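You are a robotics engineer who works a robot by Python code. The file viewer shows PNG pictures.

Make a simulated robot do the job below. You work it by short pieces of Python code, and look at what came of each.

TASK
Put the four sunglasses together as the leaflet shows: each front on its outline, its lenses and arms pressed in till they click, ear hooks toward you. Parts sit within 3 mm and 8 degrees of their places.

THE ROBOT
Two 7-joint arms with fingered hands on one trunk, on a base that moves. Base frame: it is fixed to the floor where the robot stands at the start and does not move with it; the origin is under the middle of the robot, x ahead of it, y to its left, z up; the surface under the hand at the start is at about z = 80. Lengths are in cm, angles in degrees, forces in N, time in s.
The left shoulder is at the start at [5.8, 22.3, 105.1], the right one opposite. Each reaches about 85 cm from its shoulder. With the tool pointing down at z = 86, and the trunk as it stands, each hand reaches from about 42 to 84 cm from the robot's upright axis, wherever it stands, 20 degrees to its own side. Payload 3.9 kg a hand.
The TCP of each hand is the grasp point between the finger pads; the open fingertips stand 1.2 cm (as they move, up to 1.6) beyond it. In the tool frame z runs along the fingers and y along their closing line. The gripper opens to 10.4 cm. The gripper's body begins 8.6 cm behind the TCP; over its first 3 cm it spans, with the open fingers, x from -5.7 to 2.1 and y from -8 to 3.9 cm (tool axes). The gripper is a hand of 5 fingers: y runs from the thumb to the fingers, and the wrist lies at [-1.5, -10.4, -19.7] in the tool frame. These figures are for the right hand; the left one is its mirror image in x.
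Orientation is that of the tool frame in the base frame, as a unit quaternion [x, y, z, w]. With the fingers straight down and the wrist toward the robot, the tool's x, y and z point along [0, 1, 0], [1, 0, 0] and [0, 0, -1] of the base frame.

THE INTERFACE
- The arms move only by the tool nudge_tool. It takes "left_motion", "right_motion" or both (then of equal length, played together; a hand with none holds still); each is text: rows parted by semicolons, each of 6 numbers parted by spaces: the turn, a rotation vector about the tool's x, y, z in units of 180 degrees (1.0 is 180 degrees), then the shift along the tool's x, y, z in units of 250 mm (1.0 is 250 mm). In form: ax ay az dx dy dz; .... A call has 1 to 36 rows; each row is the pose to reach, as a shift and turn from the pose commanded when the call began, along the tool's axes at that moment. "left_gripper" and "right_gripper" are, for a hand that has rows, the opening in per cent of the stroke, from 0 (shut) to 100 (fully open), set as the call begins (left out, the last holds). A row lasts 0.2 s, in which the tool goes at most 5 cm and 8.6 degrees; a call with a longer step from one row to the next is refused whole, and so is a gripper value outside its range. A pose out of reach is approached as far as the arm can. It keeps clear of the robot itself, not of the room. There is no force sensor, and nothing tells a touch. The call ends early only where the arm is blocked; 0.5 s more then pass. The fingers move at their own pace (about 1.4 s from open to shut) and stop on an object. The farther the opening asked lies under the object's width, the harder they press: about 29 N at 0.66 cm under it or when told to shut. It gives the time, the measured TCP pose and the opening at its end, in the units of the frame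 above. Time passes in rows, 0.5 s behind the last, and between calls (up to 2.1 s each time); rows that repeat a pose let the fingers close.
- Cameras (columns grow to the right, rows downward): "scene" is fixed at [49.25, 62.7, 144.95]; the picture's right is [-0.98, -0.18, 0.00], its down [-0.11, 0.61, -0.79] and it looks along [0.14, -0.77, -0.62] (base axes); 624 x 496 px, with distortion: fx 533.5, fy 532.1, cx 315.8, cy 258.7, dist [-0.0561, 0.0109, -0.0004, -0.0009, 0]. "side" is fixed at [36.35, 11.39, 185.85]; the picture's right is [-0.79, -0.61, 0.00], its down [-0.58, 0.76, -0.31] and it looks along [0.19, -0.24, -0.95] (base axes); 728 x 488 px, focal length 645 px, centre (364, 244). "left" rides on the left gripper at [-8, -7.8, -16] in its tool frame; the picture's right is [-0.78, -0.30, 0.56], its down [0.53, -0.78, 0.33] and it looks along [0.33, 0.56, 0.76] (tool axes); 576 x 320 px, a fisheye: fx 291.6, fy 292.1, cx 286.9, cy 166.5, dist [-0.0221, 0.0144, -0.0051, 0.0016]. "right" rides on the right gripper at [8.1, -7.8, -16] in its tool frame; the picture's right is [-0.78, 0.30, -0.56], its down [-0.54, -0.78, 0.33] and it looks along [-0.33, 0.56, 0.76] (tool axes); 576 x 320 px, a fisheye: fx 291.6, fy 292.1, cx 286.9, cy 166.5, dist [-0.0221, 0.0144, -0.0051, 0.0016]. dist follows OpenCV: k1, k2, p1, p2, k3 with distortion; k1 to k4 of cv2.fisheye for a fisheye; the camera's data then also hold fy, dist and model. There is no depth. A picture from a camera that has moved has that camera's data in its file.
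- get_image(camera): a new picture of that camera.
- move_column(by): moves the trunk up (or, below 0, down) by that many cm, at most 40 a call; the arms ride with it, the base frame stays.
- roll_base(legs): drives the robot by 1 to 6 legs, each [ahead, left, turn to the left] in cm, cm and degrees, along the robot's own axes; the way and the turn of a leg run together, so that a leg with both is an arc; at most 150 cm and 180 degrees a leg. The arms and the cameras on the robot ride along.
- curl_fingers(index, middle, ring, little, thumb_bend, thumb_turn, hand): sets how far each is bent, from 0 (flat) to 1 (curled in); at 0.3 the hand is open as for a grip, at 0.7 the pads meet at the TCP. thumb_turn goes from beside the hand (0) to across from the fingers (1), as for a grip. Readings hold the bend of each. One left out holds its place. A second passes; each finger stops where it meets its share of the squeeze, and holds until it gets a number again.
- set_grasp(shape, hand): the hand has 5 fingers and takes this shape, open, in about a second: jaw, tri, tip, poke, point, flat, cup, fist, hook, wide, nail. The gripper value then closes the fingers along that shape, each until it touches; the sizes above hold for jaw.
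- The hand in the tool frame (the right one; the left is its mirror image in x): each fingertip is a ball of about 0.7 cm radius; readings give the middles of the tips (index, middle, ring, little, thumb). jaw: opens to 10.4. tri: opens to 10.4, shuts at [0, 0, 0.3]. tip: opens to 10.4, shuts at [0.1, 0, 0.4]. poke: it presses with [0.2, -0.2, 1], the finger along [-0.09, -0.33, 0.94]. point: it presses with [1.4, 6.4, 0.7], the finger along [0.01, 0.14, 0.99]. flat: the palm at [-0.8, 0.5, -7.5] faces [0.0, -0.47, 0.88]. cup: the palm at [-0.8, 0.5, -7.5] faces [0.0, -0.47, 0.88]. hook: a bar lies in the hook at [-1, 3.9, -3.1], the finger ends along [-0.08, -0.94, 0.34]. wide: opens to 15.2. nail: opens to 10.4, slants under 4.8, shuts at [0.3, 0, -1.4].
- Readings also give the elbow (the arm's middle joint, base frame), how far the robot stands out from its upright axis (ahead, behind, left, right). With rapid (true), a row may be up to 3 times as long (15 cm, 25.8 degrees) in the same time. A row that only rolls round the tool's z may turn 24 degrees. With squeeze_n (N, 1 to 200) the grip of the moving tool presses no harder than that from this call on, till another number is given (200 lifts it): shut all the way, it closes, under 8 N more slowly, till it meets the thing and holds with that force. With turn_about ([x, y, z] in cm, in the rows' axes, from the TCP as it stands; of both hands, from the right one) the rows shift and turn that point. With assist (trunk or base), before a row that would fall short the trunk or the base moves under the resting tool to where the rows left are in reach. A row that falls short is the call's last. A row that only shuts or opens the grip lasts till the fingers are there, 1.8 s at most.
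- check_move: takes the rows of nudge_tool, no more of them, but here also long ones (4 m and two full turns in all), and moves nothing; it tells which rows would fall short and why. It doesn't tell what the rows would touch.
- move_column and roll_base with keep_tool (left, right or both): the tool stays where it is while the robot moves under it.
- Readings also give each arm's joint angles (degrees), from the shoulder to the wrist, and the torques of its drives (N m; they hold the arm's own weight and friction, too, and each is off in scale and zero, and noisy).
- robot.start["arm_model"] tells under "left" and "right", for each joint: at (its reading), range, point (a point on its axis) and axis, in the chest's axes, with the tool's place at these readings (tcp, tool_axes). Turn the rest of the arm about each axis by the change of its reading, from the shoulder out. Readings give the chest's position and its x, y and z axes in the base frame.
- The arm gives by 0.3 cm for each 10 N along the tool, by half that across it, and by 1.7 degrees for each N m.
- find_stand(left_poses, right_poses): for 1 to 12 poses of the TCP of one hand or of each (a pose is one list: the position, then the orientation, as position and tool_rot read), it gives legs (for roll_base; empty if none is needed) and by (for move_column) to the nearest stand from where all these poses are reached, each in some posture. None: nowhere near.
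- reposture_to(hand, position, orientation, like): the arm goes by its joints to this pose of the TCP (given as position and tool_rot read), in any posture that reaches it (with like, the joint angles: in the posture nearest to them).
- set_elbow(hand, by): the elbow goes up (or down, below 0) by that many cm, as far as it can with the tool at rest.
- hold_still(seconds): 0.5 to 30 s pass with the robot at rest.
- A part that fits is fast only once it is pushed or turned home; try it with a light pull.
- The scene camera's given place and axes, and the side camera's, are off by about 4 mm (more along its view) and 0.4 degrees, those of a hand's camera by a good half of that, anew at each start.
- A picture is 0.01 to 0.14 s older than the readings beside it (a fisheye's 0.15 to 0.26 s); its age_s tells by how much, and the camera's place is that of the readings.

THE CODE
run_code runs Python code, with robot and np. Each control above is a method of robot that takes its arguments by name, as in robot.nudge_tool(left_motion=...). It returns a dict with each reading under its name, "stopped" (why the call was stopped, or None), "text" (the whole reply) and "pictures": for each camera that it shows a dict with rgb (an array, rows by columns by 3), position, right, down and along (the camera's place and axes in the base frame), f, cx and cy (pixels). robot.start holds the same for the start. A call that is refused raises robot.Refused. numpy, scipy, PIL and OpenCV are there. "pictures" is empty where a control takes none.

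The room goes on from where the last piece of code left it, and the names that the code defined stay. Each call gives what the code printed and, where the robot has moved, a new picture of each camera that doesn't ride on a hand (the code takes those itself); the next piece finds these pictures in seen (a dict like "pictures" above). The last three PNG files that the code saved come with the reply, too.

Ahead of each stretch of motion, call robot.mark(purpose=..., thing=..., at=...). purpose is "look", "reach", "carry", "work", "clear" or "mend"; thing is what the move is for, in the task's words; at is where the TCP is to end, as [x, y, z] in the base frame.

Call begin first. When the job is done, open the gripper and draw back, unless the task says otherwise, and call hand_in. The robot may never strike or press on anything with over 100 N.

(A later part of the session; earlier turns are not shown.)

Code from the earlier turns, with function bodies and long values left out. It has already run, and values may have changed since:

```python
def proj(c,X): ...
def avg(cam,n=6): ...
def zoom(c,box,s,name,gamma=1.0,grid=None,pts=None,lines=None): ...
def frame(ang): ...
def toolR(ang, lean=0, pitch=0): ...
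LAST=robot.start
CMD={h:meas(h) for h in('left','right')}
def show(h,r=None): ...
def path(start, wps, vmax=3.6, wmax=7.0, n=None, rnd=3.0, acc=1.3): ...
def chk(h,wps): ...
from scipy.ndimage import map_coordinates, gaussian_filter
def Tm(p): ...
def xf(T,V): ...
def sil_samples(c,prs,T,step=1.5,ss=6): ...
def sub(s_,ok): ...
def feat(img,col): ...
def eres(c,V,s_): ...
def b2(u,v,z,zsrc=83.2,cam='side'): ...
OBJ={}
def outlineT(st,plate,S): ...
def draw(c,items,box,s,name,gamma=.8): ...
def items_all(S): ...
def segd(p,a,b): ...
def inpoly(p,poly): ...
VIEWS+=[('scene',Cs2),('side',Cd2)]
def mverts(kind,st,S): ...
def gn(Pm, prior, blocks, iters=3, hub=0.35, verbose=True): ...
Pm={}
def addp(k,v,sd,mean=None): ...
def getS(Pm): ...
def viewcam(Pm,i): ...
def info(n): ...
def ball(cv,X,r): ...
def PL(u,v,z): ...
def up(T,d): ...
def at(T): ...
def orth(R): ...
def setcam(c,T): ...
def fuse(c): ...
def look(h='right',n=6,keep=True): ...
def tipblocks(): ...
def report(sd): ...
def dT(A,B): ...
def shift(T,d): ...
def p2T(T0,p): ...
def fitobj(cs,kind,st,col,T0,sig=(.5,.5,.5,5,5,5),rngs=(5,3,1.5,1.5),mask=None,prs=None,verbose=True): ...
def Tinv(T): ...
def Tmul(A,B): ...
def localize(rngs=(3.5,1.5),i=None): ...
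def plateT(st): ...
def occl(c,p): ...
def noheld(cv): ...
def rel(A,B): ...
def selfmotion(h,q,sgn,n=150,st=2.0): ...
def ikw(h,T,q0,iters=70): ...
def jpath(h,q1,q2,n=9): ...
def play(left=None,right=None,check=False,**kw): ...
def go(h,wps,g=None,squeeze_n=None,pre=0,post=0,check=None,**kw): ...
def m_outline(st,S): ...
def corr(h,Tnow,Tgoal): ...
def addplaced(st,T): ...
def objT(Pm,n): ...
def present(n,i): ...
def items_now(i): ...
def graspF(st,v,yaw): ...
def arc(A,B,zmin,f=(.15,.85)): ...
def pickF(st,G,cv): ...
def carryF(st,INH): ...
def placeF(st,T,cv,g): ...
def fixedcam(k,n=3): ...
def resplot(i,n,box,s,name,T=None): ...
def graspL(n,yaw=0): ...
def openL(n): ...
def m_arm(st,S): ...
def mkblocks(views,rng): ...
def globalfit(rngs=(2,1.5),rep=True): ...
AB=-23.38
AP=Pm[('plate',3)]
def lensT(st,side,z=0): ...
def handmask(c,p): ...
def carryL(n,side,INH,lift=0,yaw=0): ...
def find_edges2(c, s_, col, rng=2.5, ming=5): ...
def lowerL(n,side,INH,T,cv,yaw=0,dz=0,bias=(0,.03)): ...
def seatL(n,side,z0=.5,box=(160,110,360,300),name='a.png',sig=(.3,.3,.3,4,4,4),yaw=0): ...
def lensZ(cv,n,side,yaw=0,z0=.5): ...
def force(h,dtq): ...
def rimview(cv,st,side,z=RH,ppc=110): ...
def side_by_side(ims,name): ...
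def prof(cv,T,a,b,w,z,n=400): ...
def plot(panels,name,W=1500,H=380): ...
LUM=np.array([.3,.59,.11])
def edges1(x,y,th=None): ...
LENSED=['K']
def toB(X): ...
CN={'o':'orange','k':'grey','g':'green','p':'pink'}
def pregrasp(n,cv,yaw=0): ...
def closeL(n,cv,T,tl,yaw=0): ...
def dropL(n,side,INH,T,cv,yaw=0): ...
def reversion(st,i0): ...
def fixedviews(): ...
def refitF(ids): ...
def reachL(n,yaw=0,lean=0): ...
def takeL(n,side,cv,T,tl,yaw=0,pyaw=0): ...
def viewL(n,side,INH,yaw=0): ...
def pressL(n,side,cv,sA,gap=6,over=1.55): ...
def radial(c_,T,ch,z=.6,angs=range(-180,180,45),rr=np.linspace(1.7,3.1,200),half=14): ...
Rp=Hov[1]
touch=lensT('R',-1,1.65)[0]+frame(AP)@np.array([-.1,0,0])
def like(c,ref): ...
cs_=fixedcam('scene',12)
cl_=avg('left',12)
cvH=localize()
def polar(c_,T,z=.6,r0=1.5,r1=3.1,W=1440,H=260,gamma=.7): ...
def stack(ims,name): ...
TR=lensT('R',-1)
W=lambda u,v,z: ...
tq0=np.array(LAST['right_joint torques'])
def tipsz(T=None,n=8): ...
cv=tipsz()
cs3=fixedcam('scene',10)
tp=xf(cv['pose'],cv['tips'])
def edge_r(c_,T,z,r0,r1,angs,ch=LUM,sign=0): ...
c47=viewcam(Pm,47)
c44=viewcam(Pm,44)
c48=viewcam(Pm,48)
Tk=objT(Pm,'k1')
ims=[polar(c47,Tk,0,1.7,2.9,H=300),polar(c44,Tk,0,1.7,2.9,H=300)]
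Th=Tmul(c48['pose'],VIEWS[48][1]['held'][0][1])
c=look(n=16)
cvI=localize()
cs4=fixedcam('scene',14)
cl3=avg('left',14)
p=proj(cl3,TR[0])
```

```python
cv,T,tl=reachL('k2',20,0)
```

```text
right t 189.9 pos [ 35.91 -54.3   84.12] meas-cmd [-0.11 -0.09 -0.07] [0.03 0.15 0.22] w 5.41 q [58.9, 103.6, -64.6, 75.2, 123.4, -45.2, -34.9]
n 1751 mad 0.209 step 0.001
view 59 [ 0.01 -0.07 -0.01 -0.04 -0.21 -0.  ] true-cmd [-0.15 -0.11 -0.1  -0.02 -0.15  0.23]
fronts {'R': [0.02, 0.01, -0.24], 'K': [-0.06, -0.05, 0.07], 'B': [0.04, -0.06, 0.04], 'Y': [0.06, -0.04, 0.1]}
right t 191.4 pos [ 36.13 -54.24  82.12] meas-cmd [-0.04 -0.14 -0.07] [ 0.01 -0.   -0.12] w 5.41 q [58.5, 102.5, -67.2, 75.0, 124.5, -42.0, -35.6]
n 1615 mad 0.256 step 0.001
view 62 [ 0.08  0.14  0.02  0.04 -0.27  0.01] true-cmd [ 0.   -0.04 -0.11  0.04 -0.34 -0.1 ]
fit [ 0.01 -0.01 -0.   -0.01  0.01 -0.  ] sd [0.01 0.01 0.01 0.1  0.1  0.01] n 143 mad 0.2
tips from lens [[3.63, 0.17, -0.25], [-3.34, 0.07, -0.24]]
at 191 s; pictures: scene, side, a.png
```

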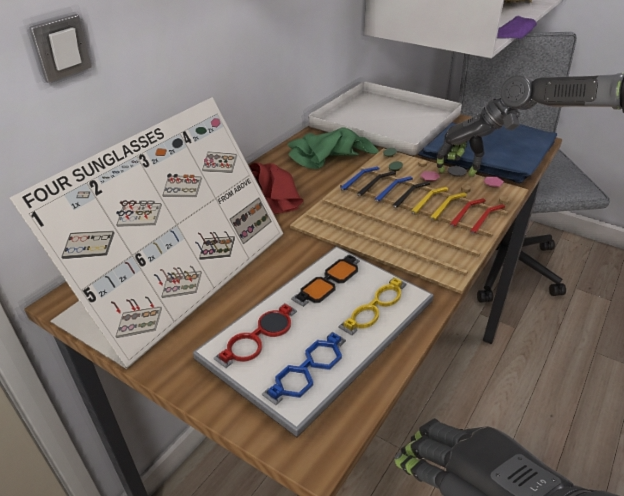

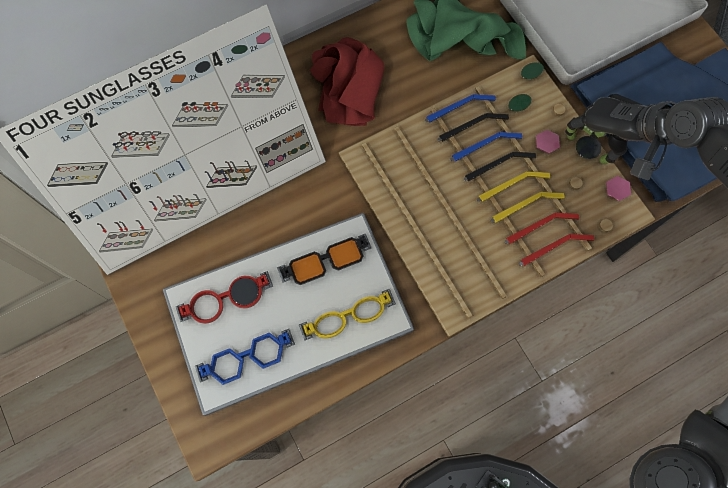

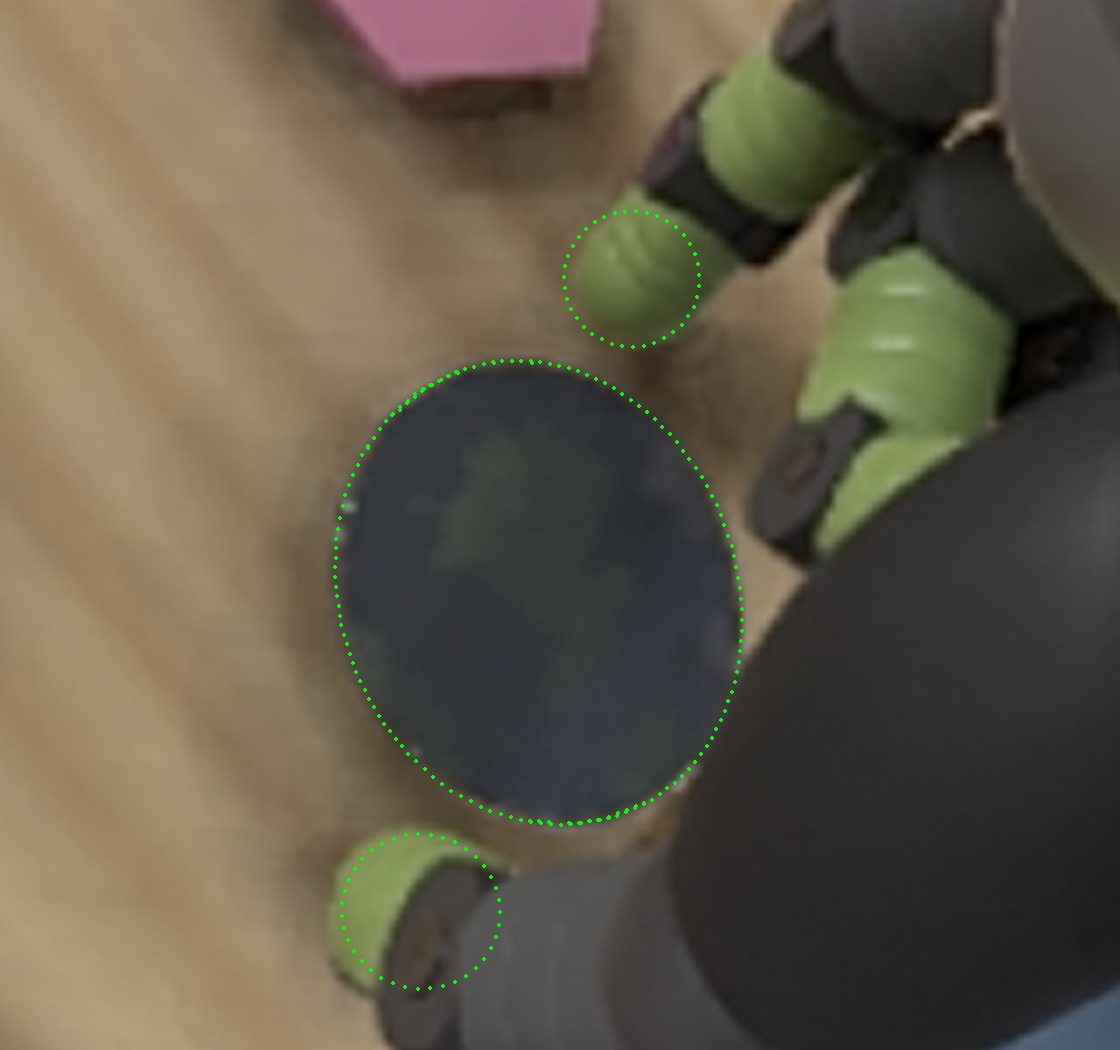

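```python
sdA=fixedcam('side',14); scA=fixedcam('scene',14); clA=avg('left',14)
INH,T,cv=takeL('k2',1,cv,T,tl,20,0)
side_by_side([rimview(sdA,'R',-1),rimview(scA,'R',-1)],'b.png')
```

```text
right t 192.7 pos [ 36.12 -54.23  82.15] meas-cmd [ 0.05 -0.01 -0.2 ] [ 0.01 -0.17 -0.04] w 4.21 q [58.5, 102.6, -67.0, 75.1, 124.3, -42.2, -35.5]
[[0.01, 2.56, 0.41], [-0.92, -0.29, -5.16], [-2.53, -0.74, -5.94], [-3.57, -0.8, -6.46], [-0.05, -2.94, 0.29]]
right t 199.3 pos [70.82  8.93 84.82] meas-cmd [ 0.12  0.22 -0.08] [-0.22 -0.04  0.12] w 4.12 q [85.3, 4.1, -57.3, 52.0, 29.0, -79.7, 50.4]
n 204 mad 0.23 step 0.001
view 63 [ 0.04 -0.07 -0.    0.05 -0.01  0.01] true-cmd [ 0.15  0.09 -0.12 -0.15 -0.11  0.15]
fit [ 0.04 -0.12  0.01  0.55 -0.12  0.  ] sd [0.02 0.01 0.04 0.45 0.31 0.01] n 105 mad 0.27
lens in rim frame [ 0.13  0.03  2.64  0.47 -0.29  0.15] tips in lens frame [[2.52, 0.95, -0.11], [-2.63, -0.78, 0.02]]
at 199 s; pictures: scene, side, a.png, b.png
```

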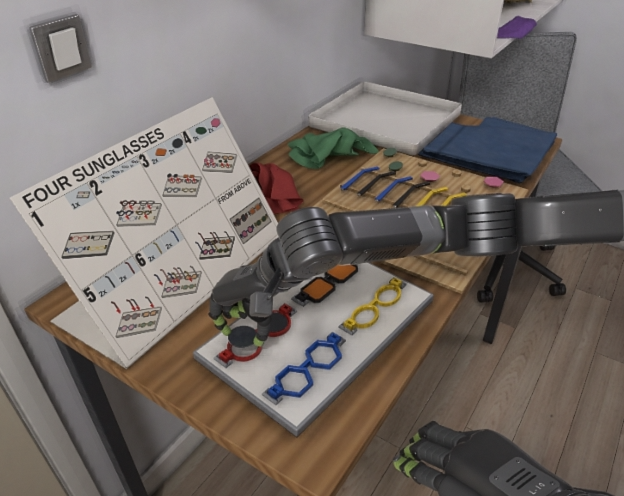

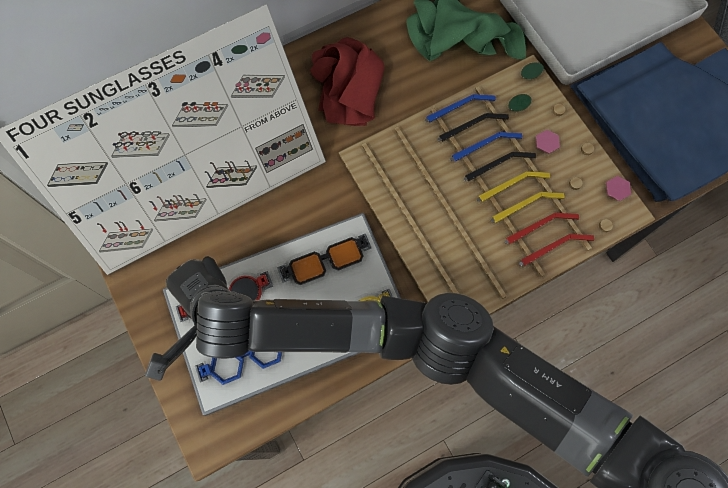

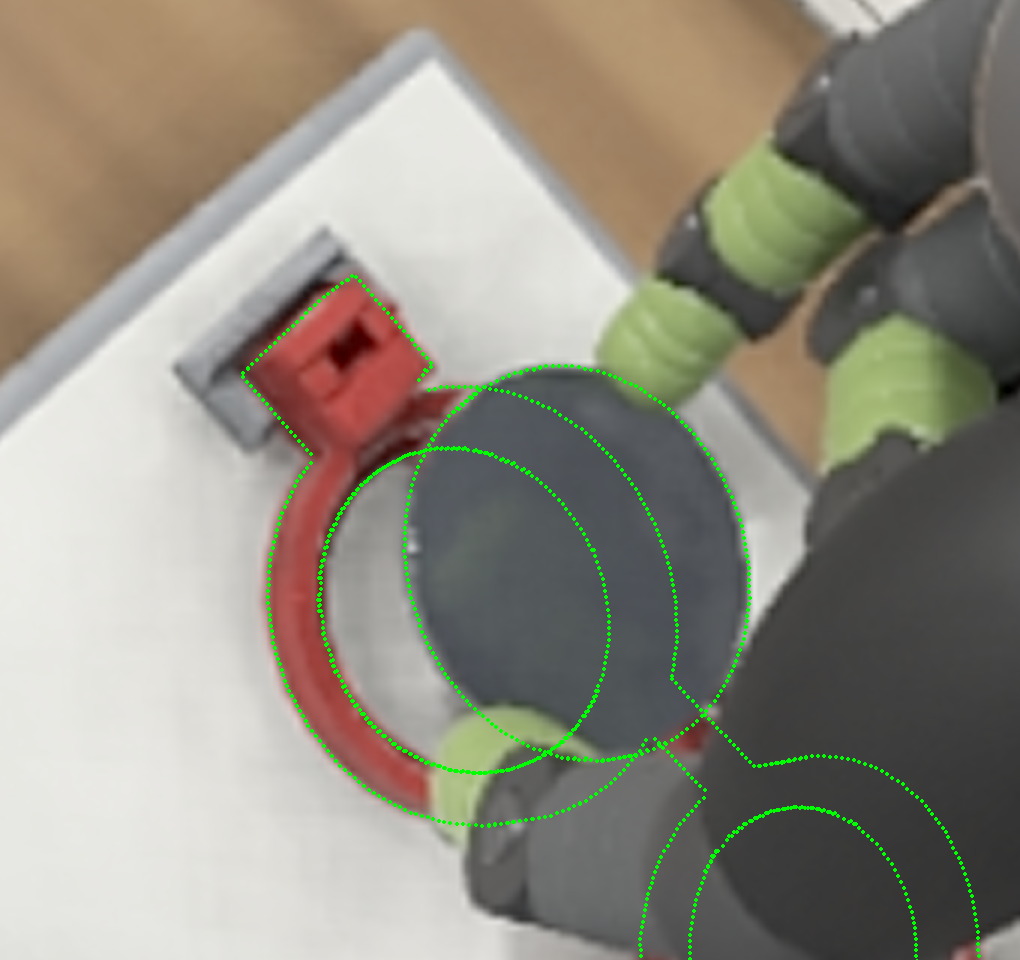

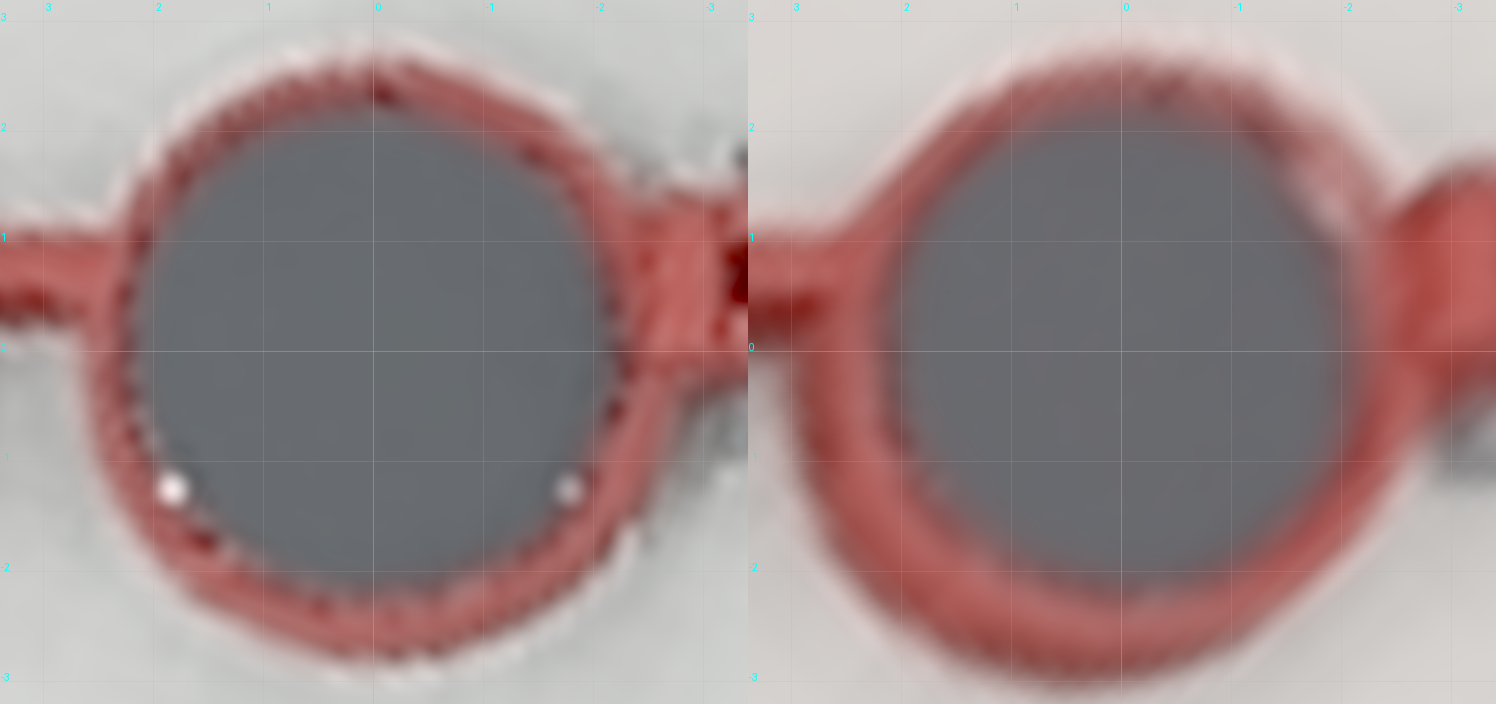

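```python
INH,T,cv=lowerL('k2',1,INH,T,cv,0,bias=(0,0))
```

```text
right t 200.6 pos [70.63  8.89 83.54] meas-cmd [ 0.06  0.13 -0.09] [-0.15  0.06  0.27] w 4.11 q [84.9, 4.6, -59.5, 51.9, 30.3, -78.8, 51.4]
n 242 mad 0.214 step 0.001
view 64 [-0.04 -0.14  0.04  0.08 -0.01  0.02] true-cmd [-0.01 -0.06 -0.13 -0.08 -0.01  0.28]
fit [-0.04 -0.01  0.02  0.37 -0.48  0.  ] sd [0.02 0.01 0.04 0.44 0.32 0.01] n 99 mad 0.32
lens in rim frame [-0.1  -0.22  1.38  0.38 -0.36  0.13] tips in lens frame [[2.56, 0.96, -0.16], [-2.59, -0.76, 0.03]]
at 201 s; pictures: scene, side, a.png
```

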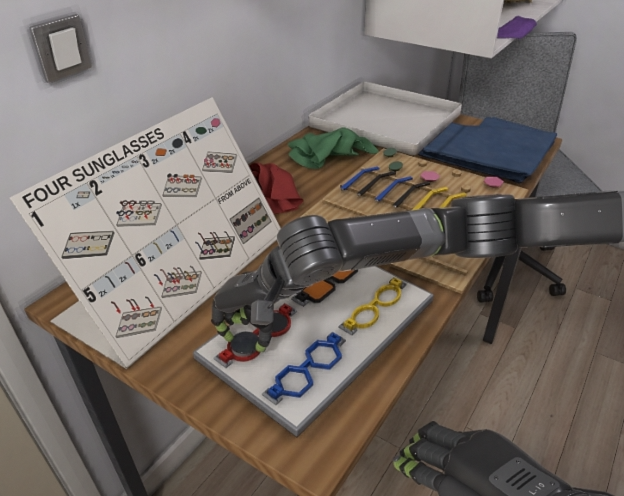

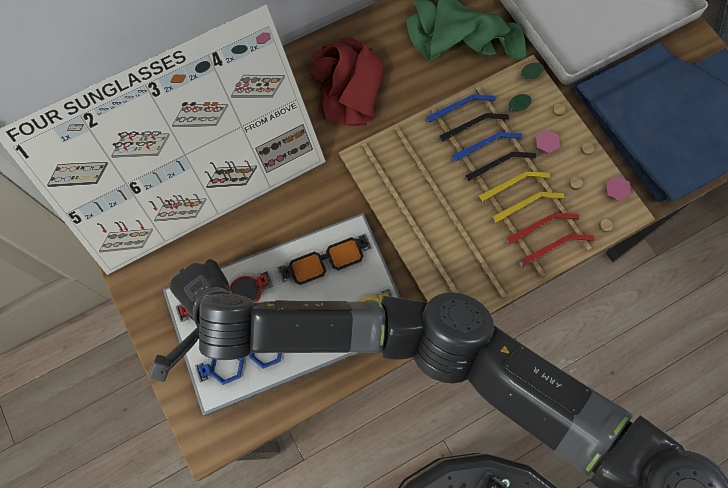

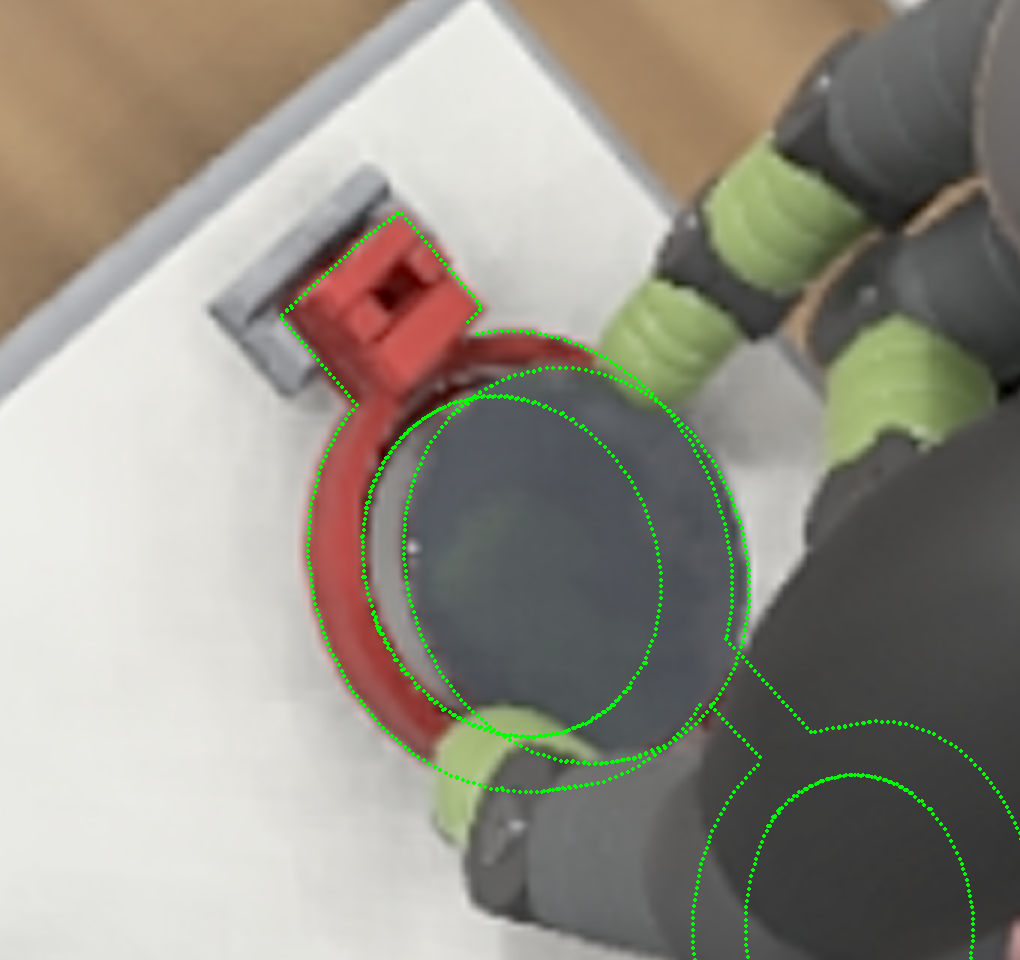

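```python
r=rel(T,lensT('R',1))
play(right=[shift(CMD['right'],frame(AP)@np.array([-r[0],-r[1],0.03]))]); show('right')
INH,T,cv=viewL('k2',1,INH,0)
```

```text
right t 201.2 pos [70.89  8.96 83.66] meas-cmd [ 0.12  0.07 -0.  ] [0.01 0.05 0.2 ] w 4.11 q [85.3, 4.0, -59.4, 50.6, 30.3, -78.4, 51.1]
n 194 mad 0.22 step 0.001
view 65 [-0.05 -0.11 -0.06  0.05  0.    0.03] true-cmd [ 0.   -0.06 -0.17  0.01 -0.    0.22]
fit [-0.    0.02  0.    0.01 -0.22  0.  ] sd [0.02 0.01 0.04 0.45 0.31 0.01] n 106 mad 0.29
lens in rim frame [ 0.01  0.03  1.37  0.47 -0.52  0.07] tips in lens frame [[2.56, 0.94, -0.17], [-2.59, -0.78, 0.04]]
at 201 s; pictures: scene, side, a.png
```

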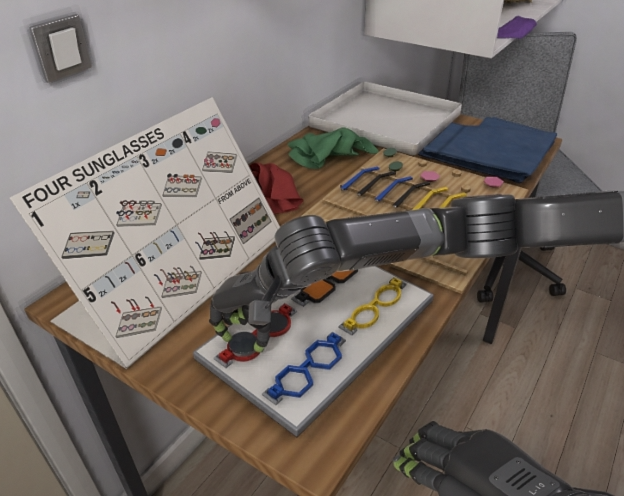

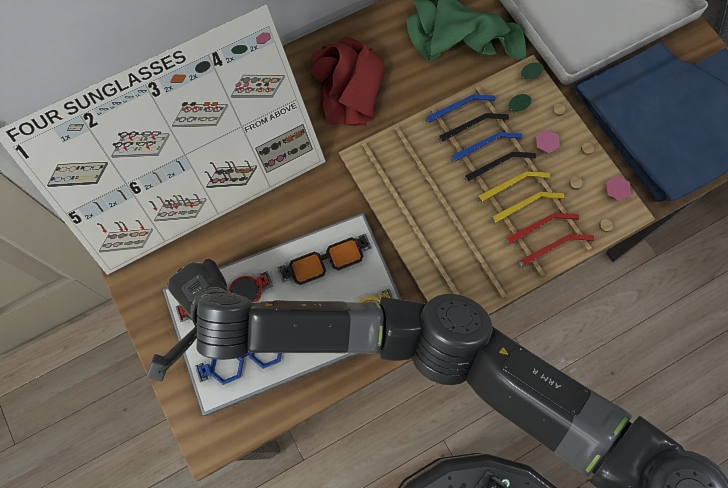

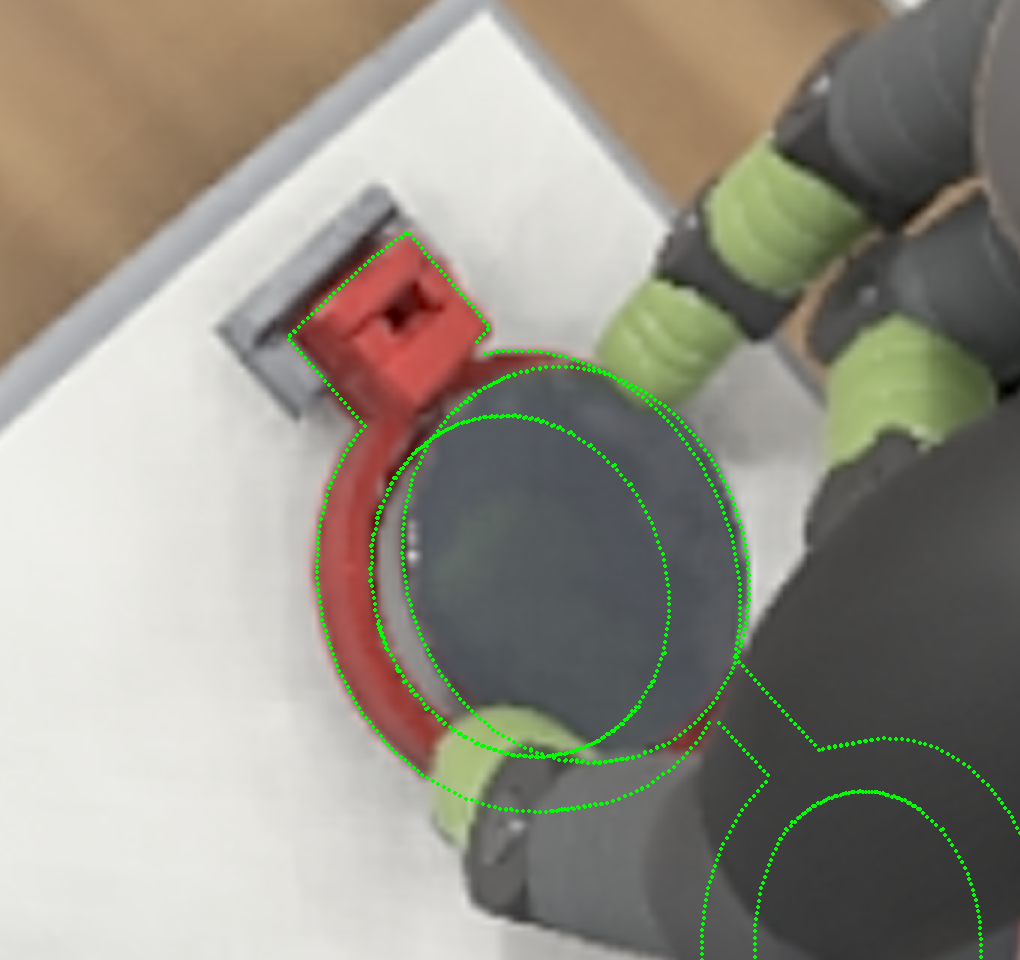

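```python
play(right=[CMD['right']]*2,rg=openL('k2')); show('right')
c=look(n=14); c['lensed']=list(LENSED); cvA=localize(); sA=fixedcam('scene',12); lA=avg('left',12)
TL=lensT('R',1)
stack([polar(cvI,TR),polar(cvA,TL),polar(cs4,TR),polar(sA,TL)],'a.png')
side_by_side([rimview(cvA,'R',1),rimview(sA,'R',1)],'b.png')
p=proj(lA,TL[0]); zoom(lA,(p[0]-25,p[1]-50,p[0]+55,p[1]+20),11,'c.png',.7)
```

```text
right t 203.0 pos [70.89  8.96 83.68] meas-cmd [0.12 0.07 0.02] [-0.01 -0.12  0.27] w 5.51 q [85.3, 4.0, -59.4, 50.7, 30.3, -78.4, 51.1]
n 228 mad 0.221 step 0.002
view 66 [ 0.   -0.07 -0.06  0.04  0.03  0.05] true-cmd [ 0.07 -0.02 -0.15 -0.01 -0.08  0.29]
at 203 s; pictures: scene, side, a.png, b.png, c.png
```

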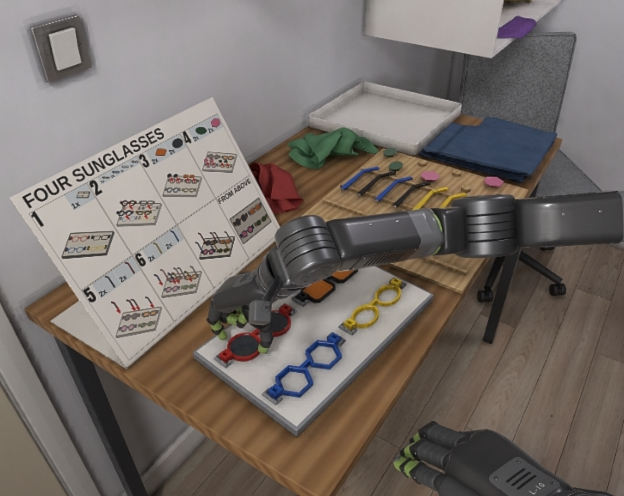

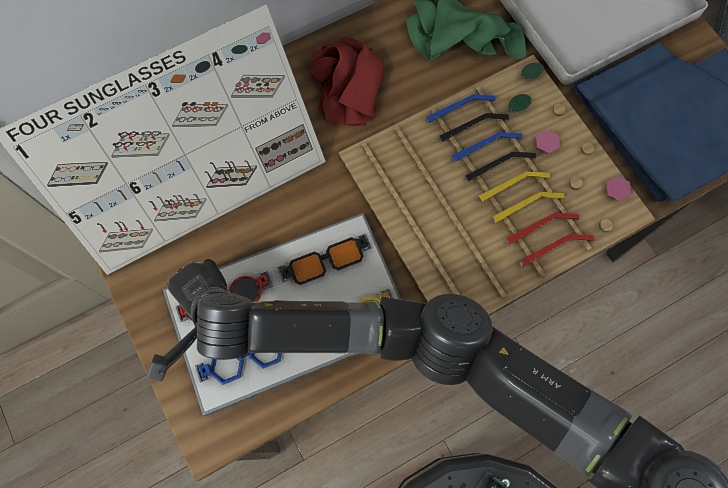

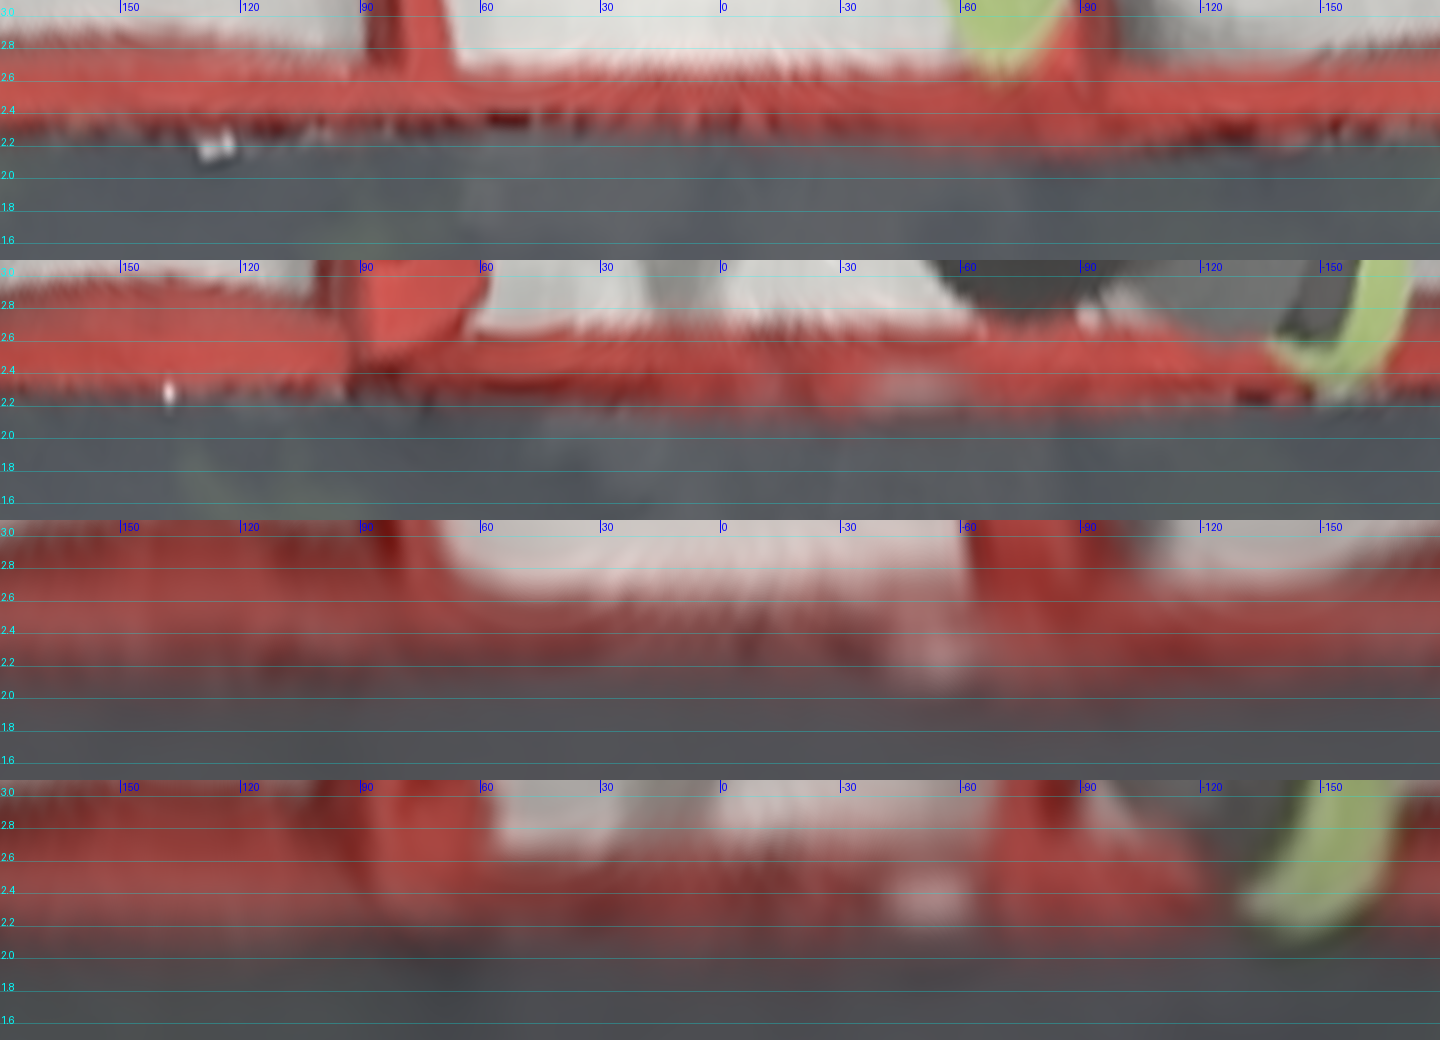

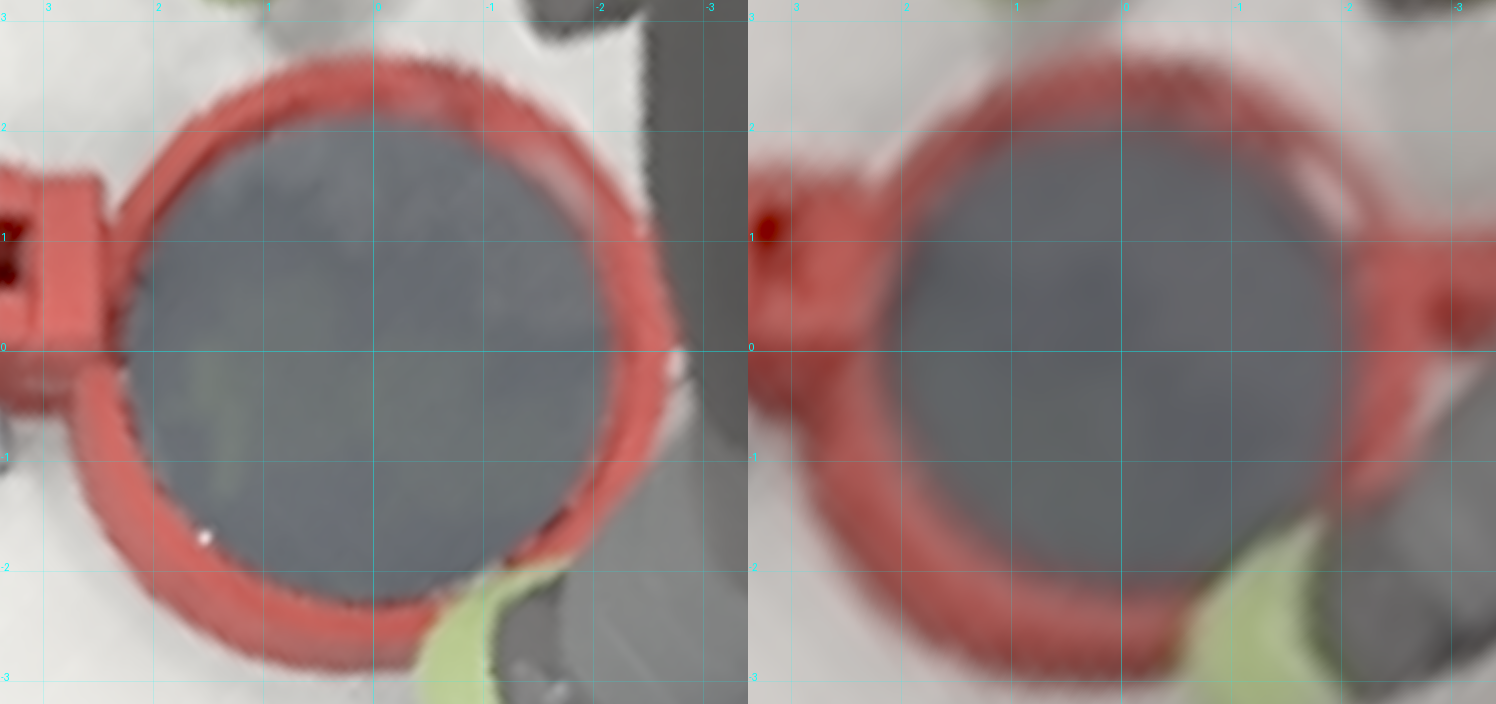

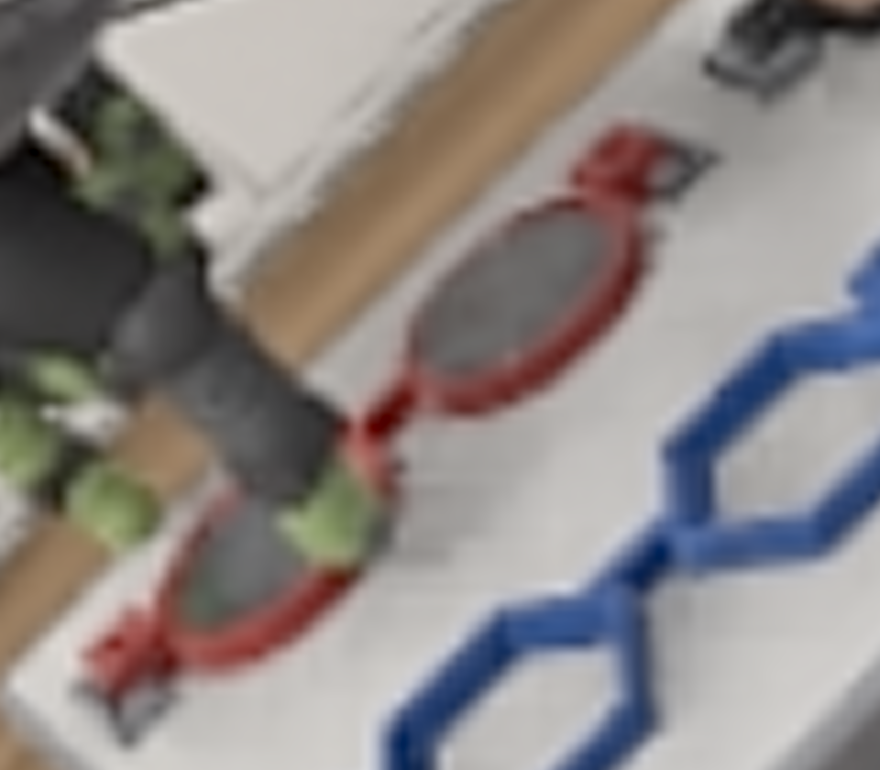

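```python
def press1(n,side,cv,gap=6,over=1.3,uv=(0,0)):
    global touch,Rp,tq0
    st=OBJ[n]['st']; off=np.clip(CMD['right'][0]-cv['pose'][0],-.1,.1); Rp=CMD['right'][1]; T=lensT(st,side)
    touch=xf(T,np.array([uv[0],uv[1],.6+1.05]))+off
    robot.mark(purpose='work',thing=CN[n[0]]+' lens',at=at((touch,0)))
    H=(touch+[0,0,.7],Rp); play(right=[H]); tq0=np.array(LAST['right_joint torques'])
    play(right=[H]*3+path(H,[(touch+[0,0,-over],Rp)],vmax=.5,acc=.4),rg=gap,squeeze_n=200); show('right')
    print('force',force('right',np.array(LAST['right_joint torques'])-tq0))
    if st not in LENSED: LENSED.append(st)
    return tipsz(T)
cvP=press1('k2',1,cvA); sP=fixedcam('scene',10)
stack([polar(cvA,TL),polar(cvP,TL),polar(sA,TL),polar(sP,TL)],'a.png')
```

```text
right t 207.4 pos [70.46  8.85 83.54] meas-cmd [-0.05  0.05  1.22] [ 0.37 -0.4  -0.05] w 0.59 q [84.5, 4.3, -59.1, 51.5, 29.7, -78.3, 51.6]
force [-1.7 -2.1 16.8]
n 291 mad 0.224 step 0.001
view 67 [ 0.06 -0.05 -0.06  0.06  0.01  0.  ] true-cmd [-0.01 -0.    1.09  0.34 -0.41 -0.01]
tips [[0.8, 0.33, 1.08], [-0.2, -1.1, 6.24], [-0.06, -2.7, 7.03], [0.22, -3.69, 7.75], [-1.07, -0.45, 1.25]] read [1.15 1.31]
at 207 s; pictures: scene, side, a.png
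```

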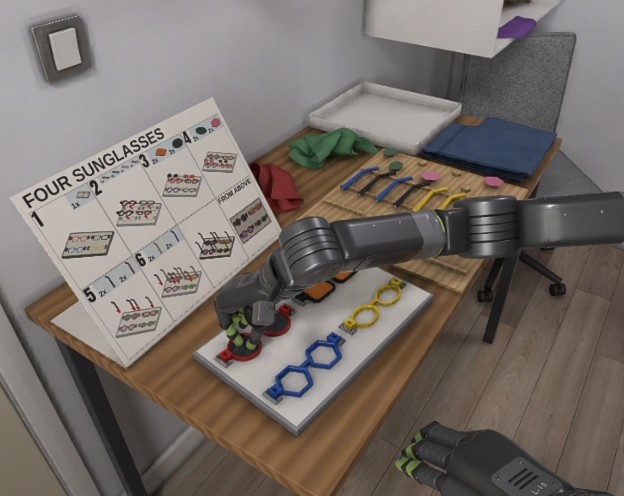

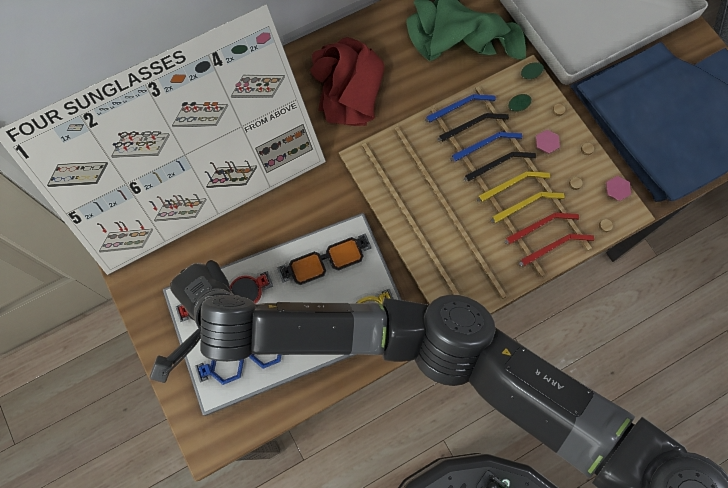

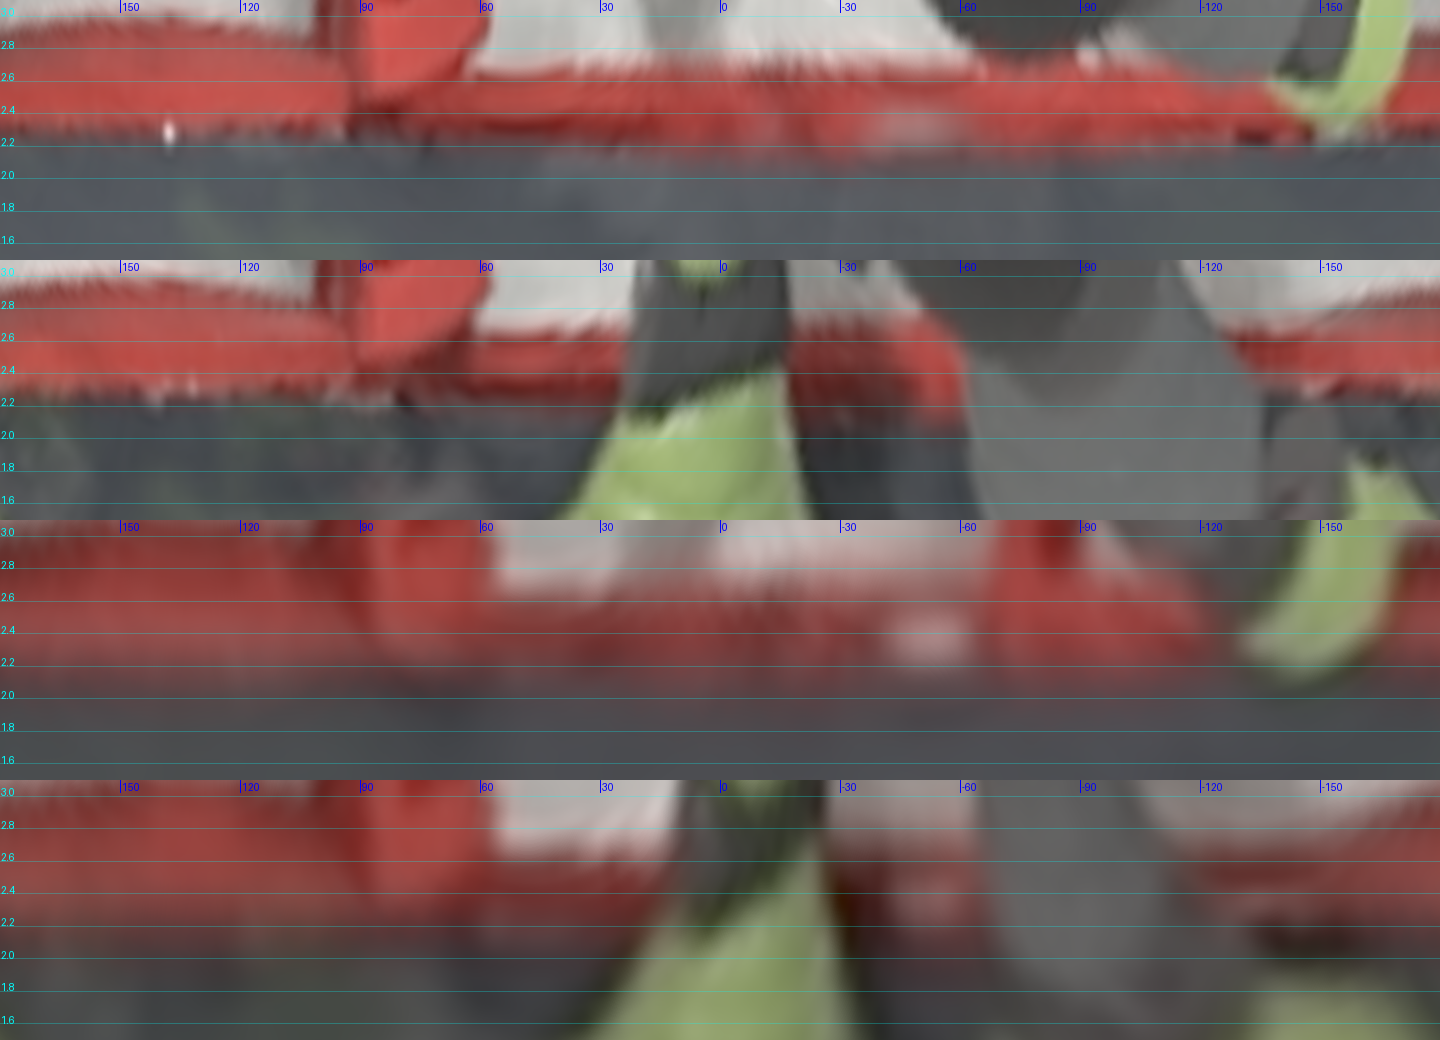

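```python
def WR(u,v,z,yaw=0,off=np.array([0,0,.1])): return (xf(TR,np.array([u,v,z]))+off,toolR(AP+yaw,0,.8))
TR=lensT('R',-1)
print(dT((CMD['right'][0],toolR(AP+20,0,.8)),CMD['right']))
for yw in(5,0,-5):
    print(yw,chk('right',[up(CMD['right'],2.6),WR(.35,2.6,3.4,yw),WR(.35,2.6,1.2,yw),WR(.2,1,.4,yw)]))
```

```text
[ 0.    0.    0.    0.22 -0.28  1.86]
5 every row is in reach
right fingertips at the last pose, as now bent (base frame): [[68.8, 3.4, 82.0], [67.0, 3.2, 87.0], [66.1, 1.9, 87.8], [65.5, 0.9, 88.5], [66.8, 4.2, 82.0]]
0 every row is in reach
right fingertips at the last pose, as now bent (base frame): [[68.7, 3.4, 82.0], [67.0, 3.3, 87.0], [65.9, 2.0, 87.8], [65.2, 1.1, 88.5], [66.8, 4.3, 82.0]]
-5 every row is in reach
right fingertips at the last pose, as now bent (base frame): [[68.7, 3.3, 82.0], [66.9, 3.3, 87.0], [65.7, 2.2, 87.8], [65.0, 1.4, 88.5], [66.9, 4.3, 82.0]]
at 207 s; pictures: scene, side
```

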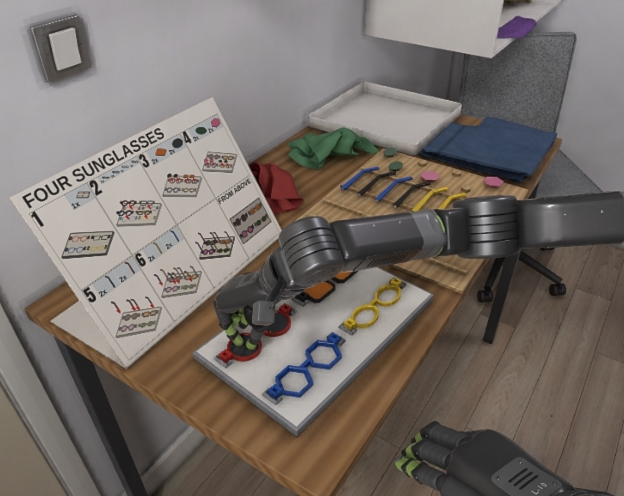

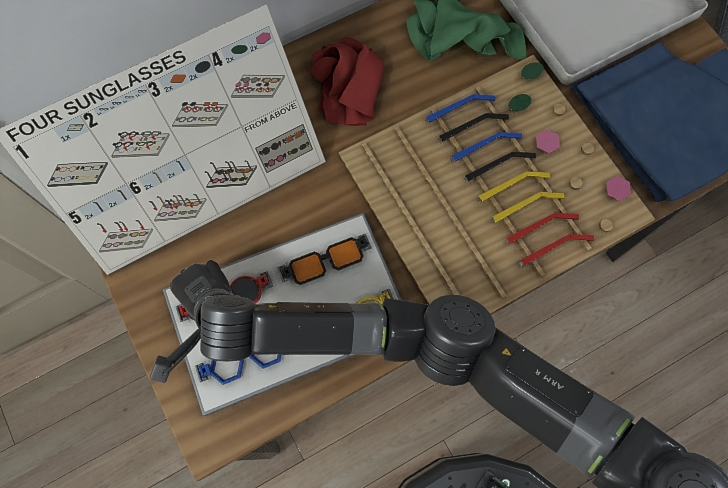

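```python
robot.mark(purpose='mend',thing='grey lens',at=at(WR(.35,2.6,1.7,-5)))
go('right',[up(CMD['right'],2.9),WR(.35,2.65,3.3,-5),WR(.35,2.65,2.4,-5)],vmax=1.6,acc=.6,rnd=.7,wmax=5)
cvJ=tipsz(TR,14); sB=fixedcam('scene',12); lB=avg('left',12)
stack([polar(cvA,TL),polar(cvJ,TL),polar(sA,TL),polar(sB,TL)],'a.png')
side_by_side([rimview(cvJ,'R',1),rimview(cvJ,'R',-1)],'b.png')
p=proj(lB,TL[0]); zoom(lB,(p[0]-25,p[1]-50,p[0]+55,p[1]+20),11,'c.png',.7)
```

```text
right t 209.8 pos [68.91  5.12 84.5 ] meas-cmd [ 0.09 -0.01  0.13] [-0.14 -0.17  0.35] w 0.6 q [84.5, 4.7, -58.1, 54.6, 22.4, -93.4, 70.8]
n 273 mad 0.294 step 0.004
view 68 [-0.05 -0.06  0.04  0.02  0.02 -0.09] true-cmd [-0.02 -0.08  0.11 -0.07 -0.16  0.17]
tips [[1.32, 2.55, 2.15], [-0.16, 1.65, 7.31], [-0.66, 0.12, 8.1], [-0.8, -0.9, 8.82], [-0.81, 2.57, 2.23]] read [2.11 2.18]
at 210 s; pictures: scene, side, a.png, b.png, c.png
```

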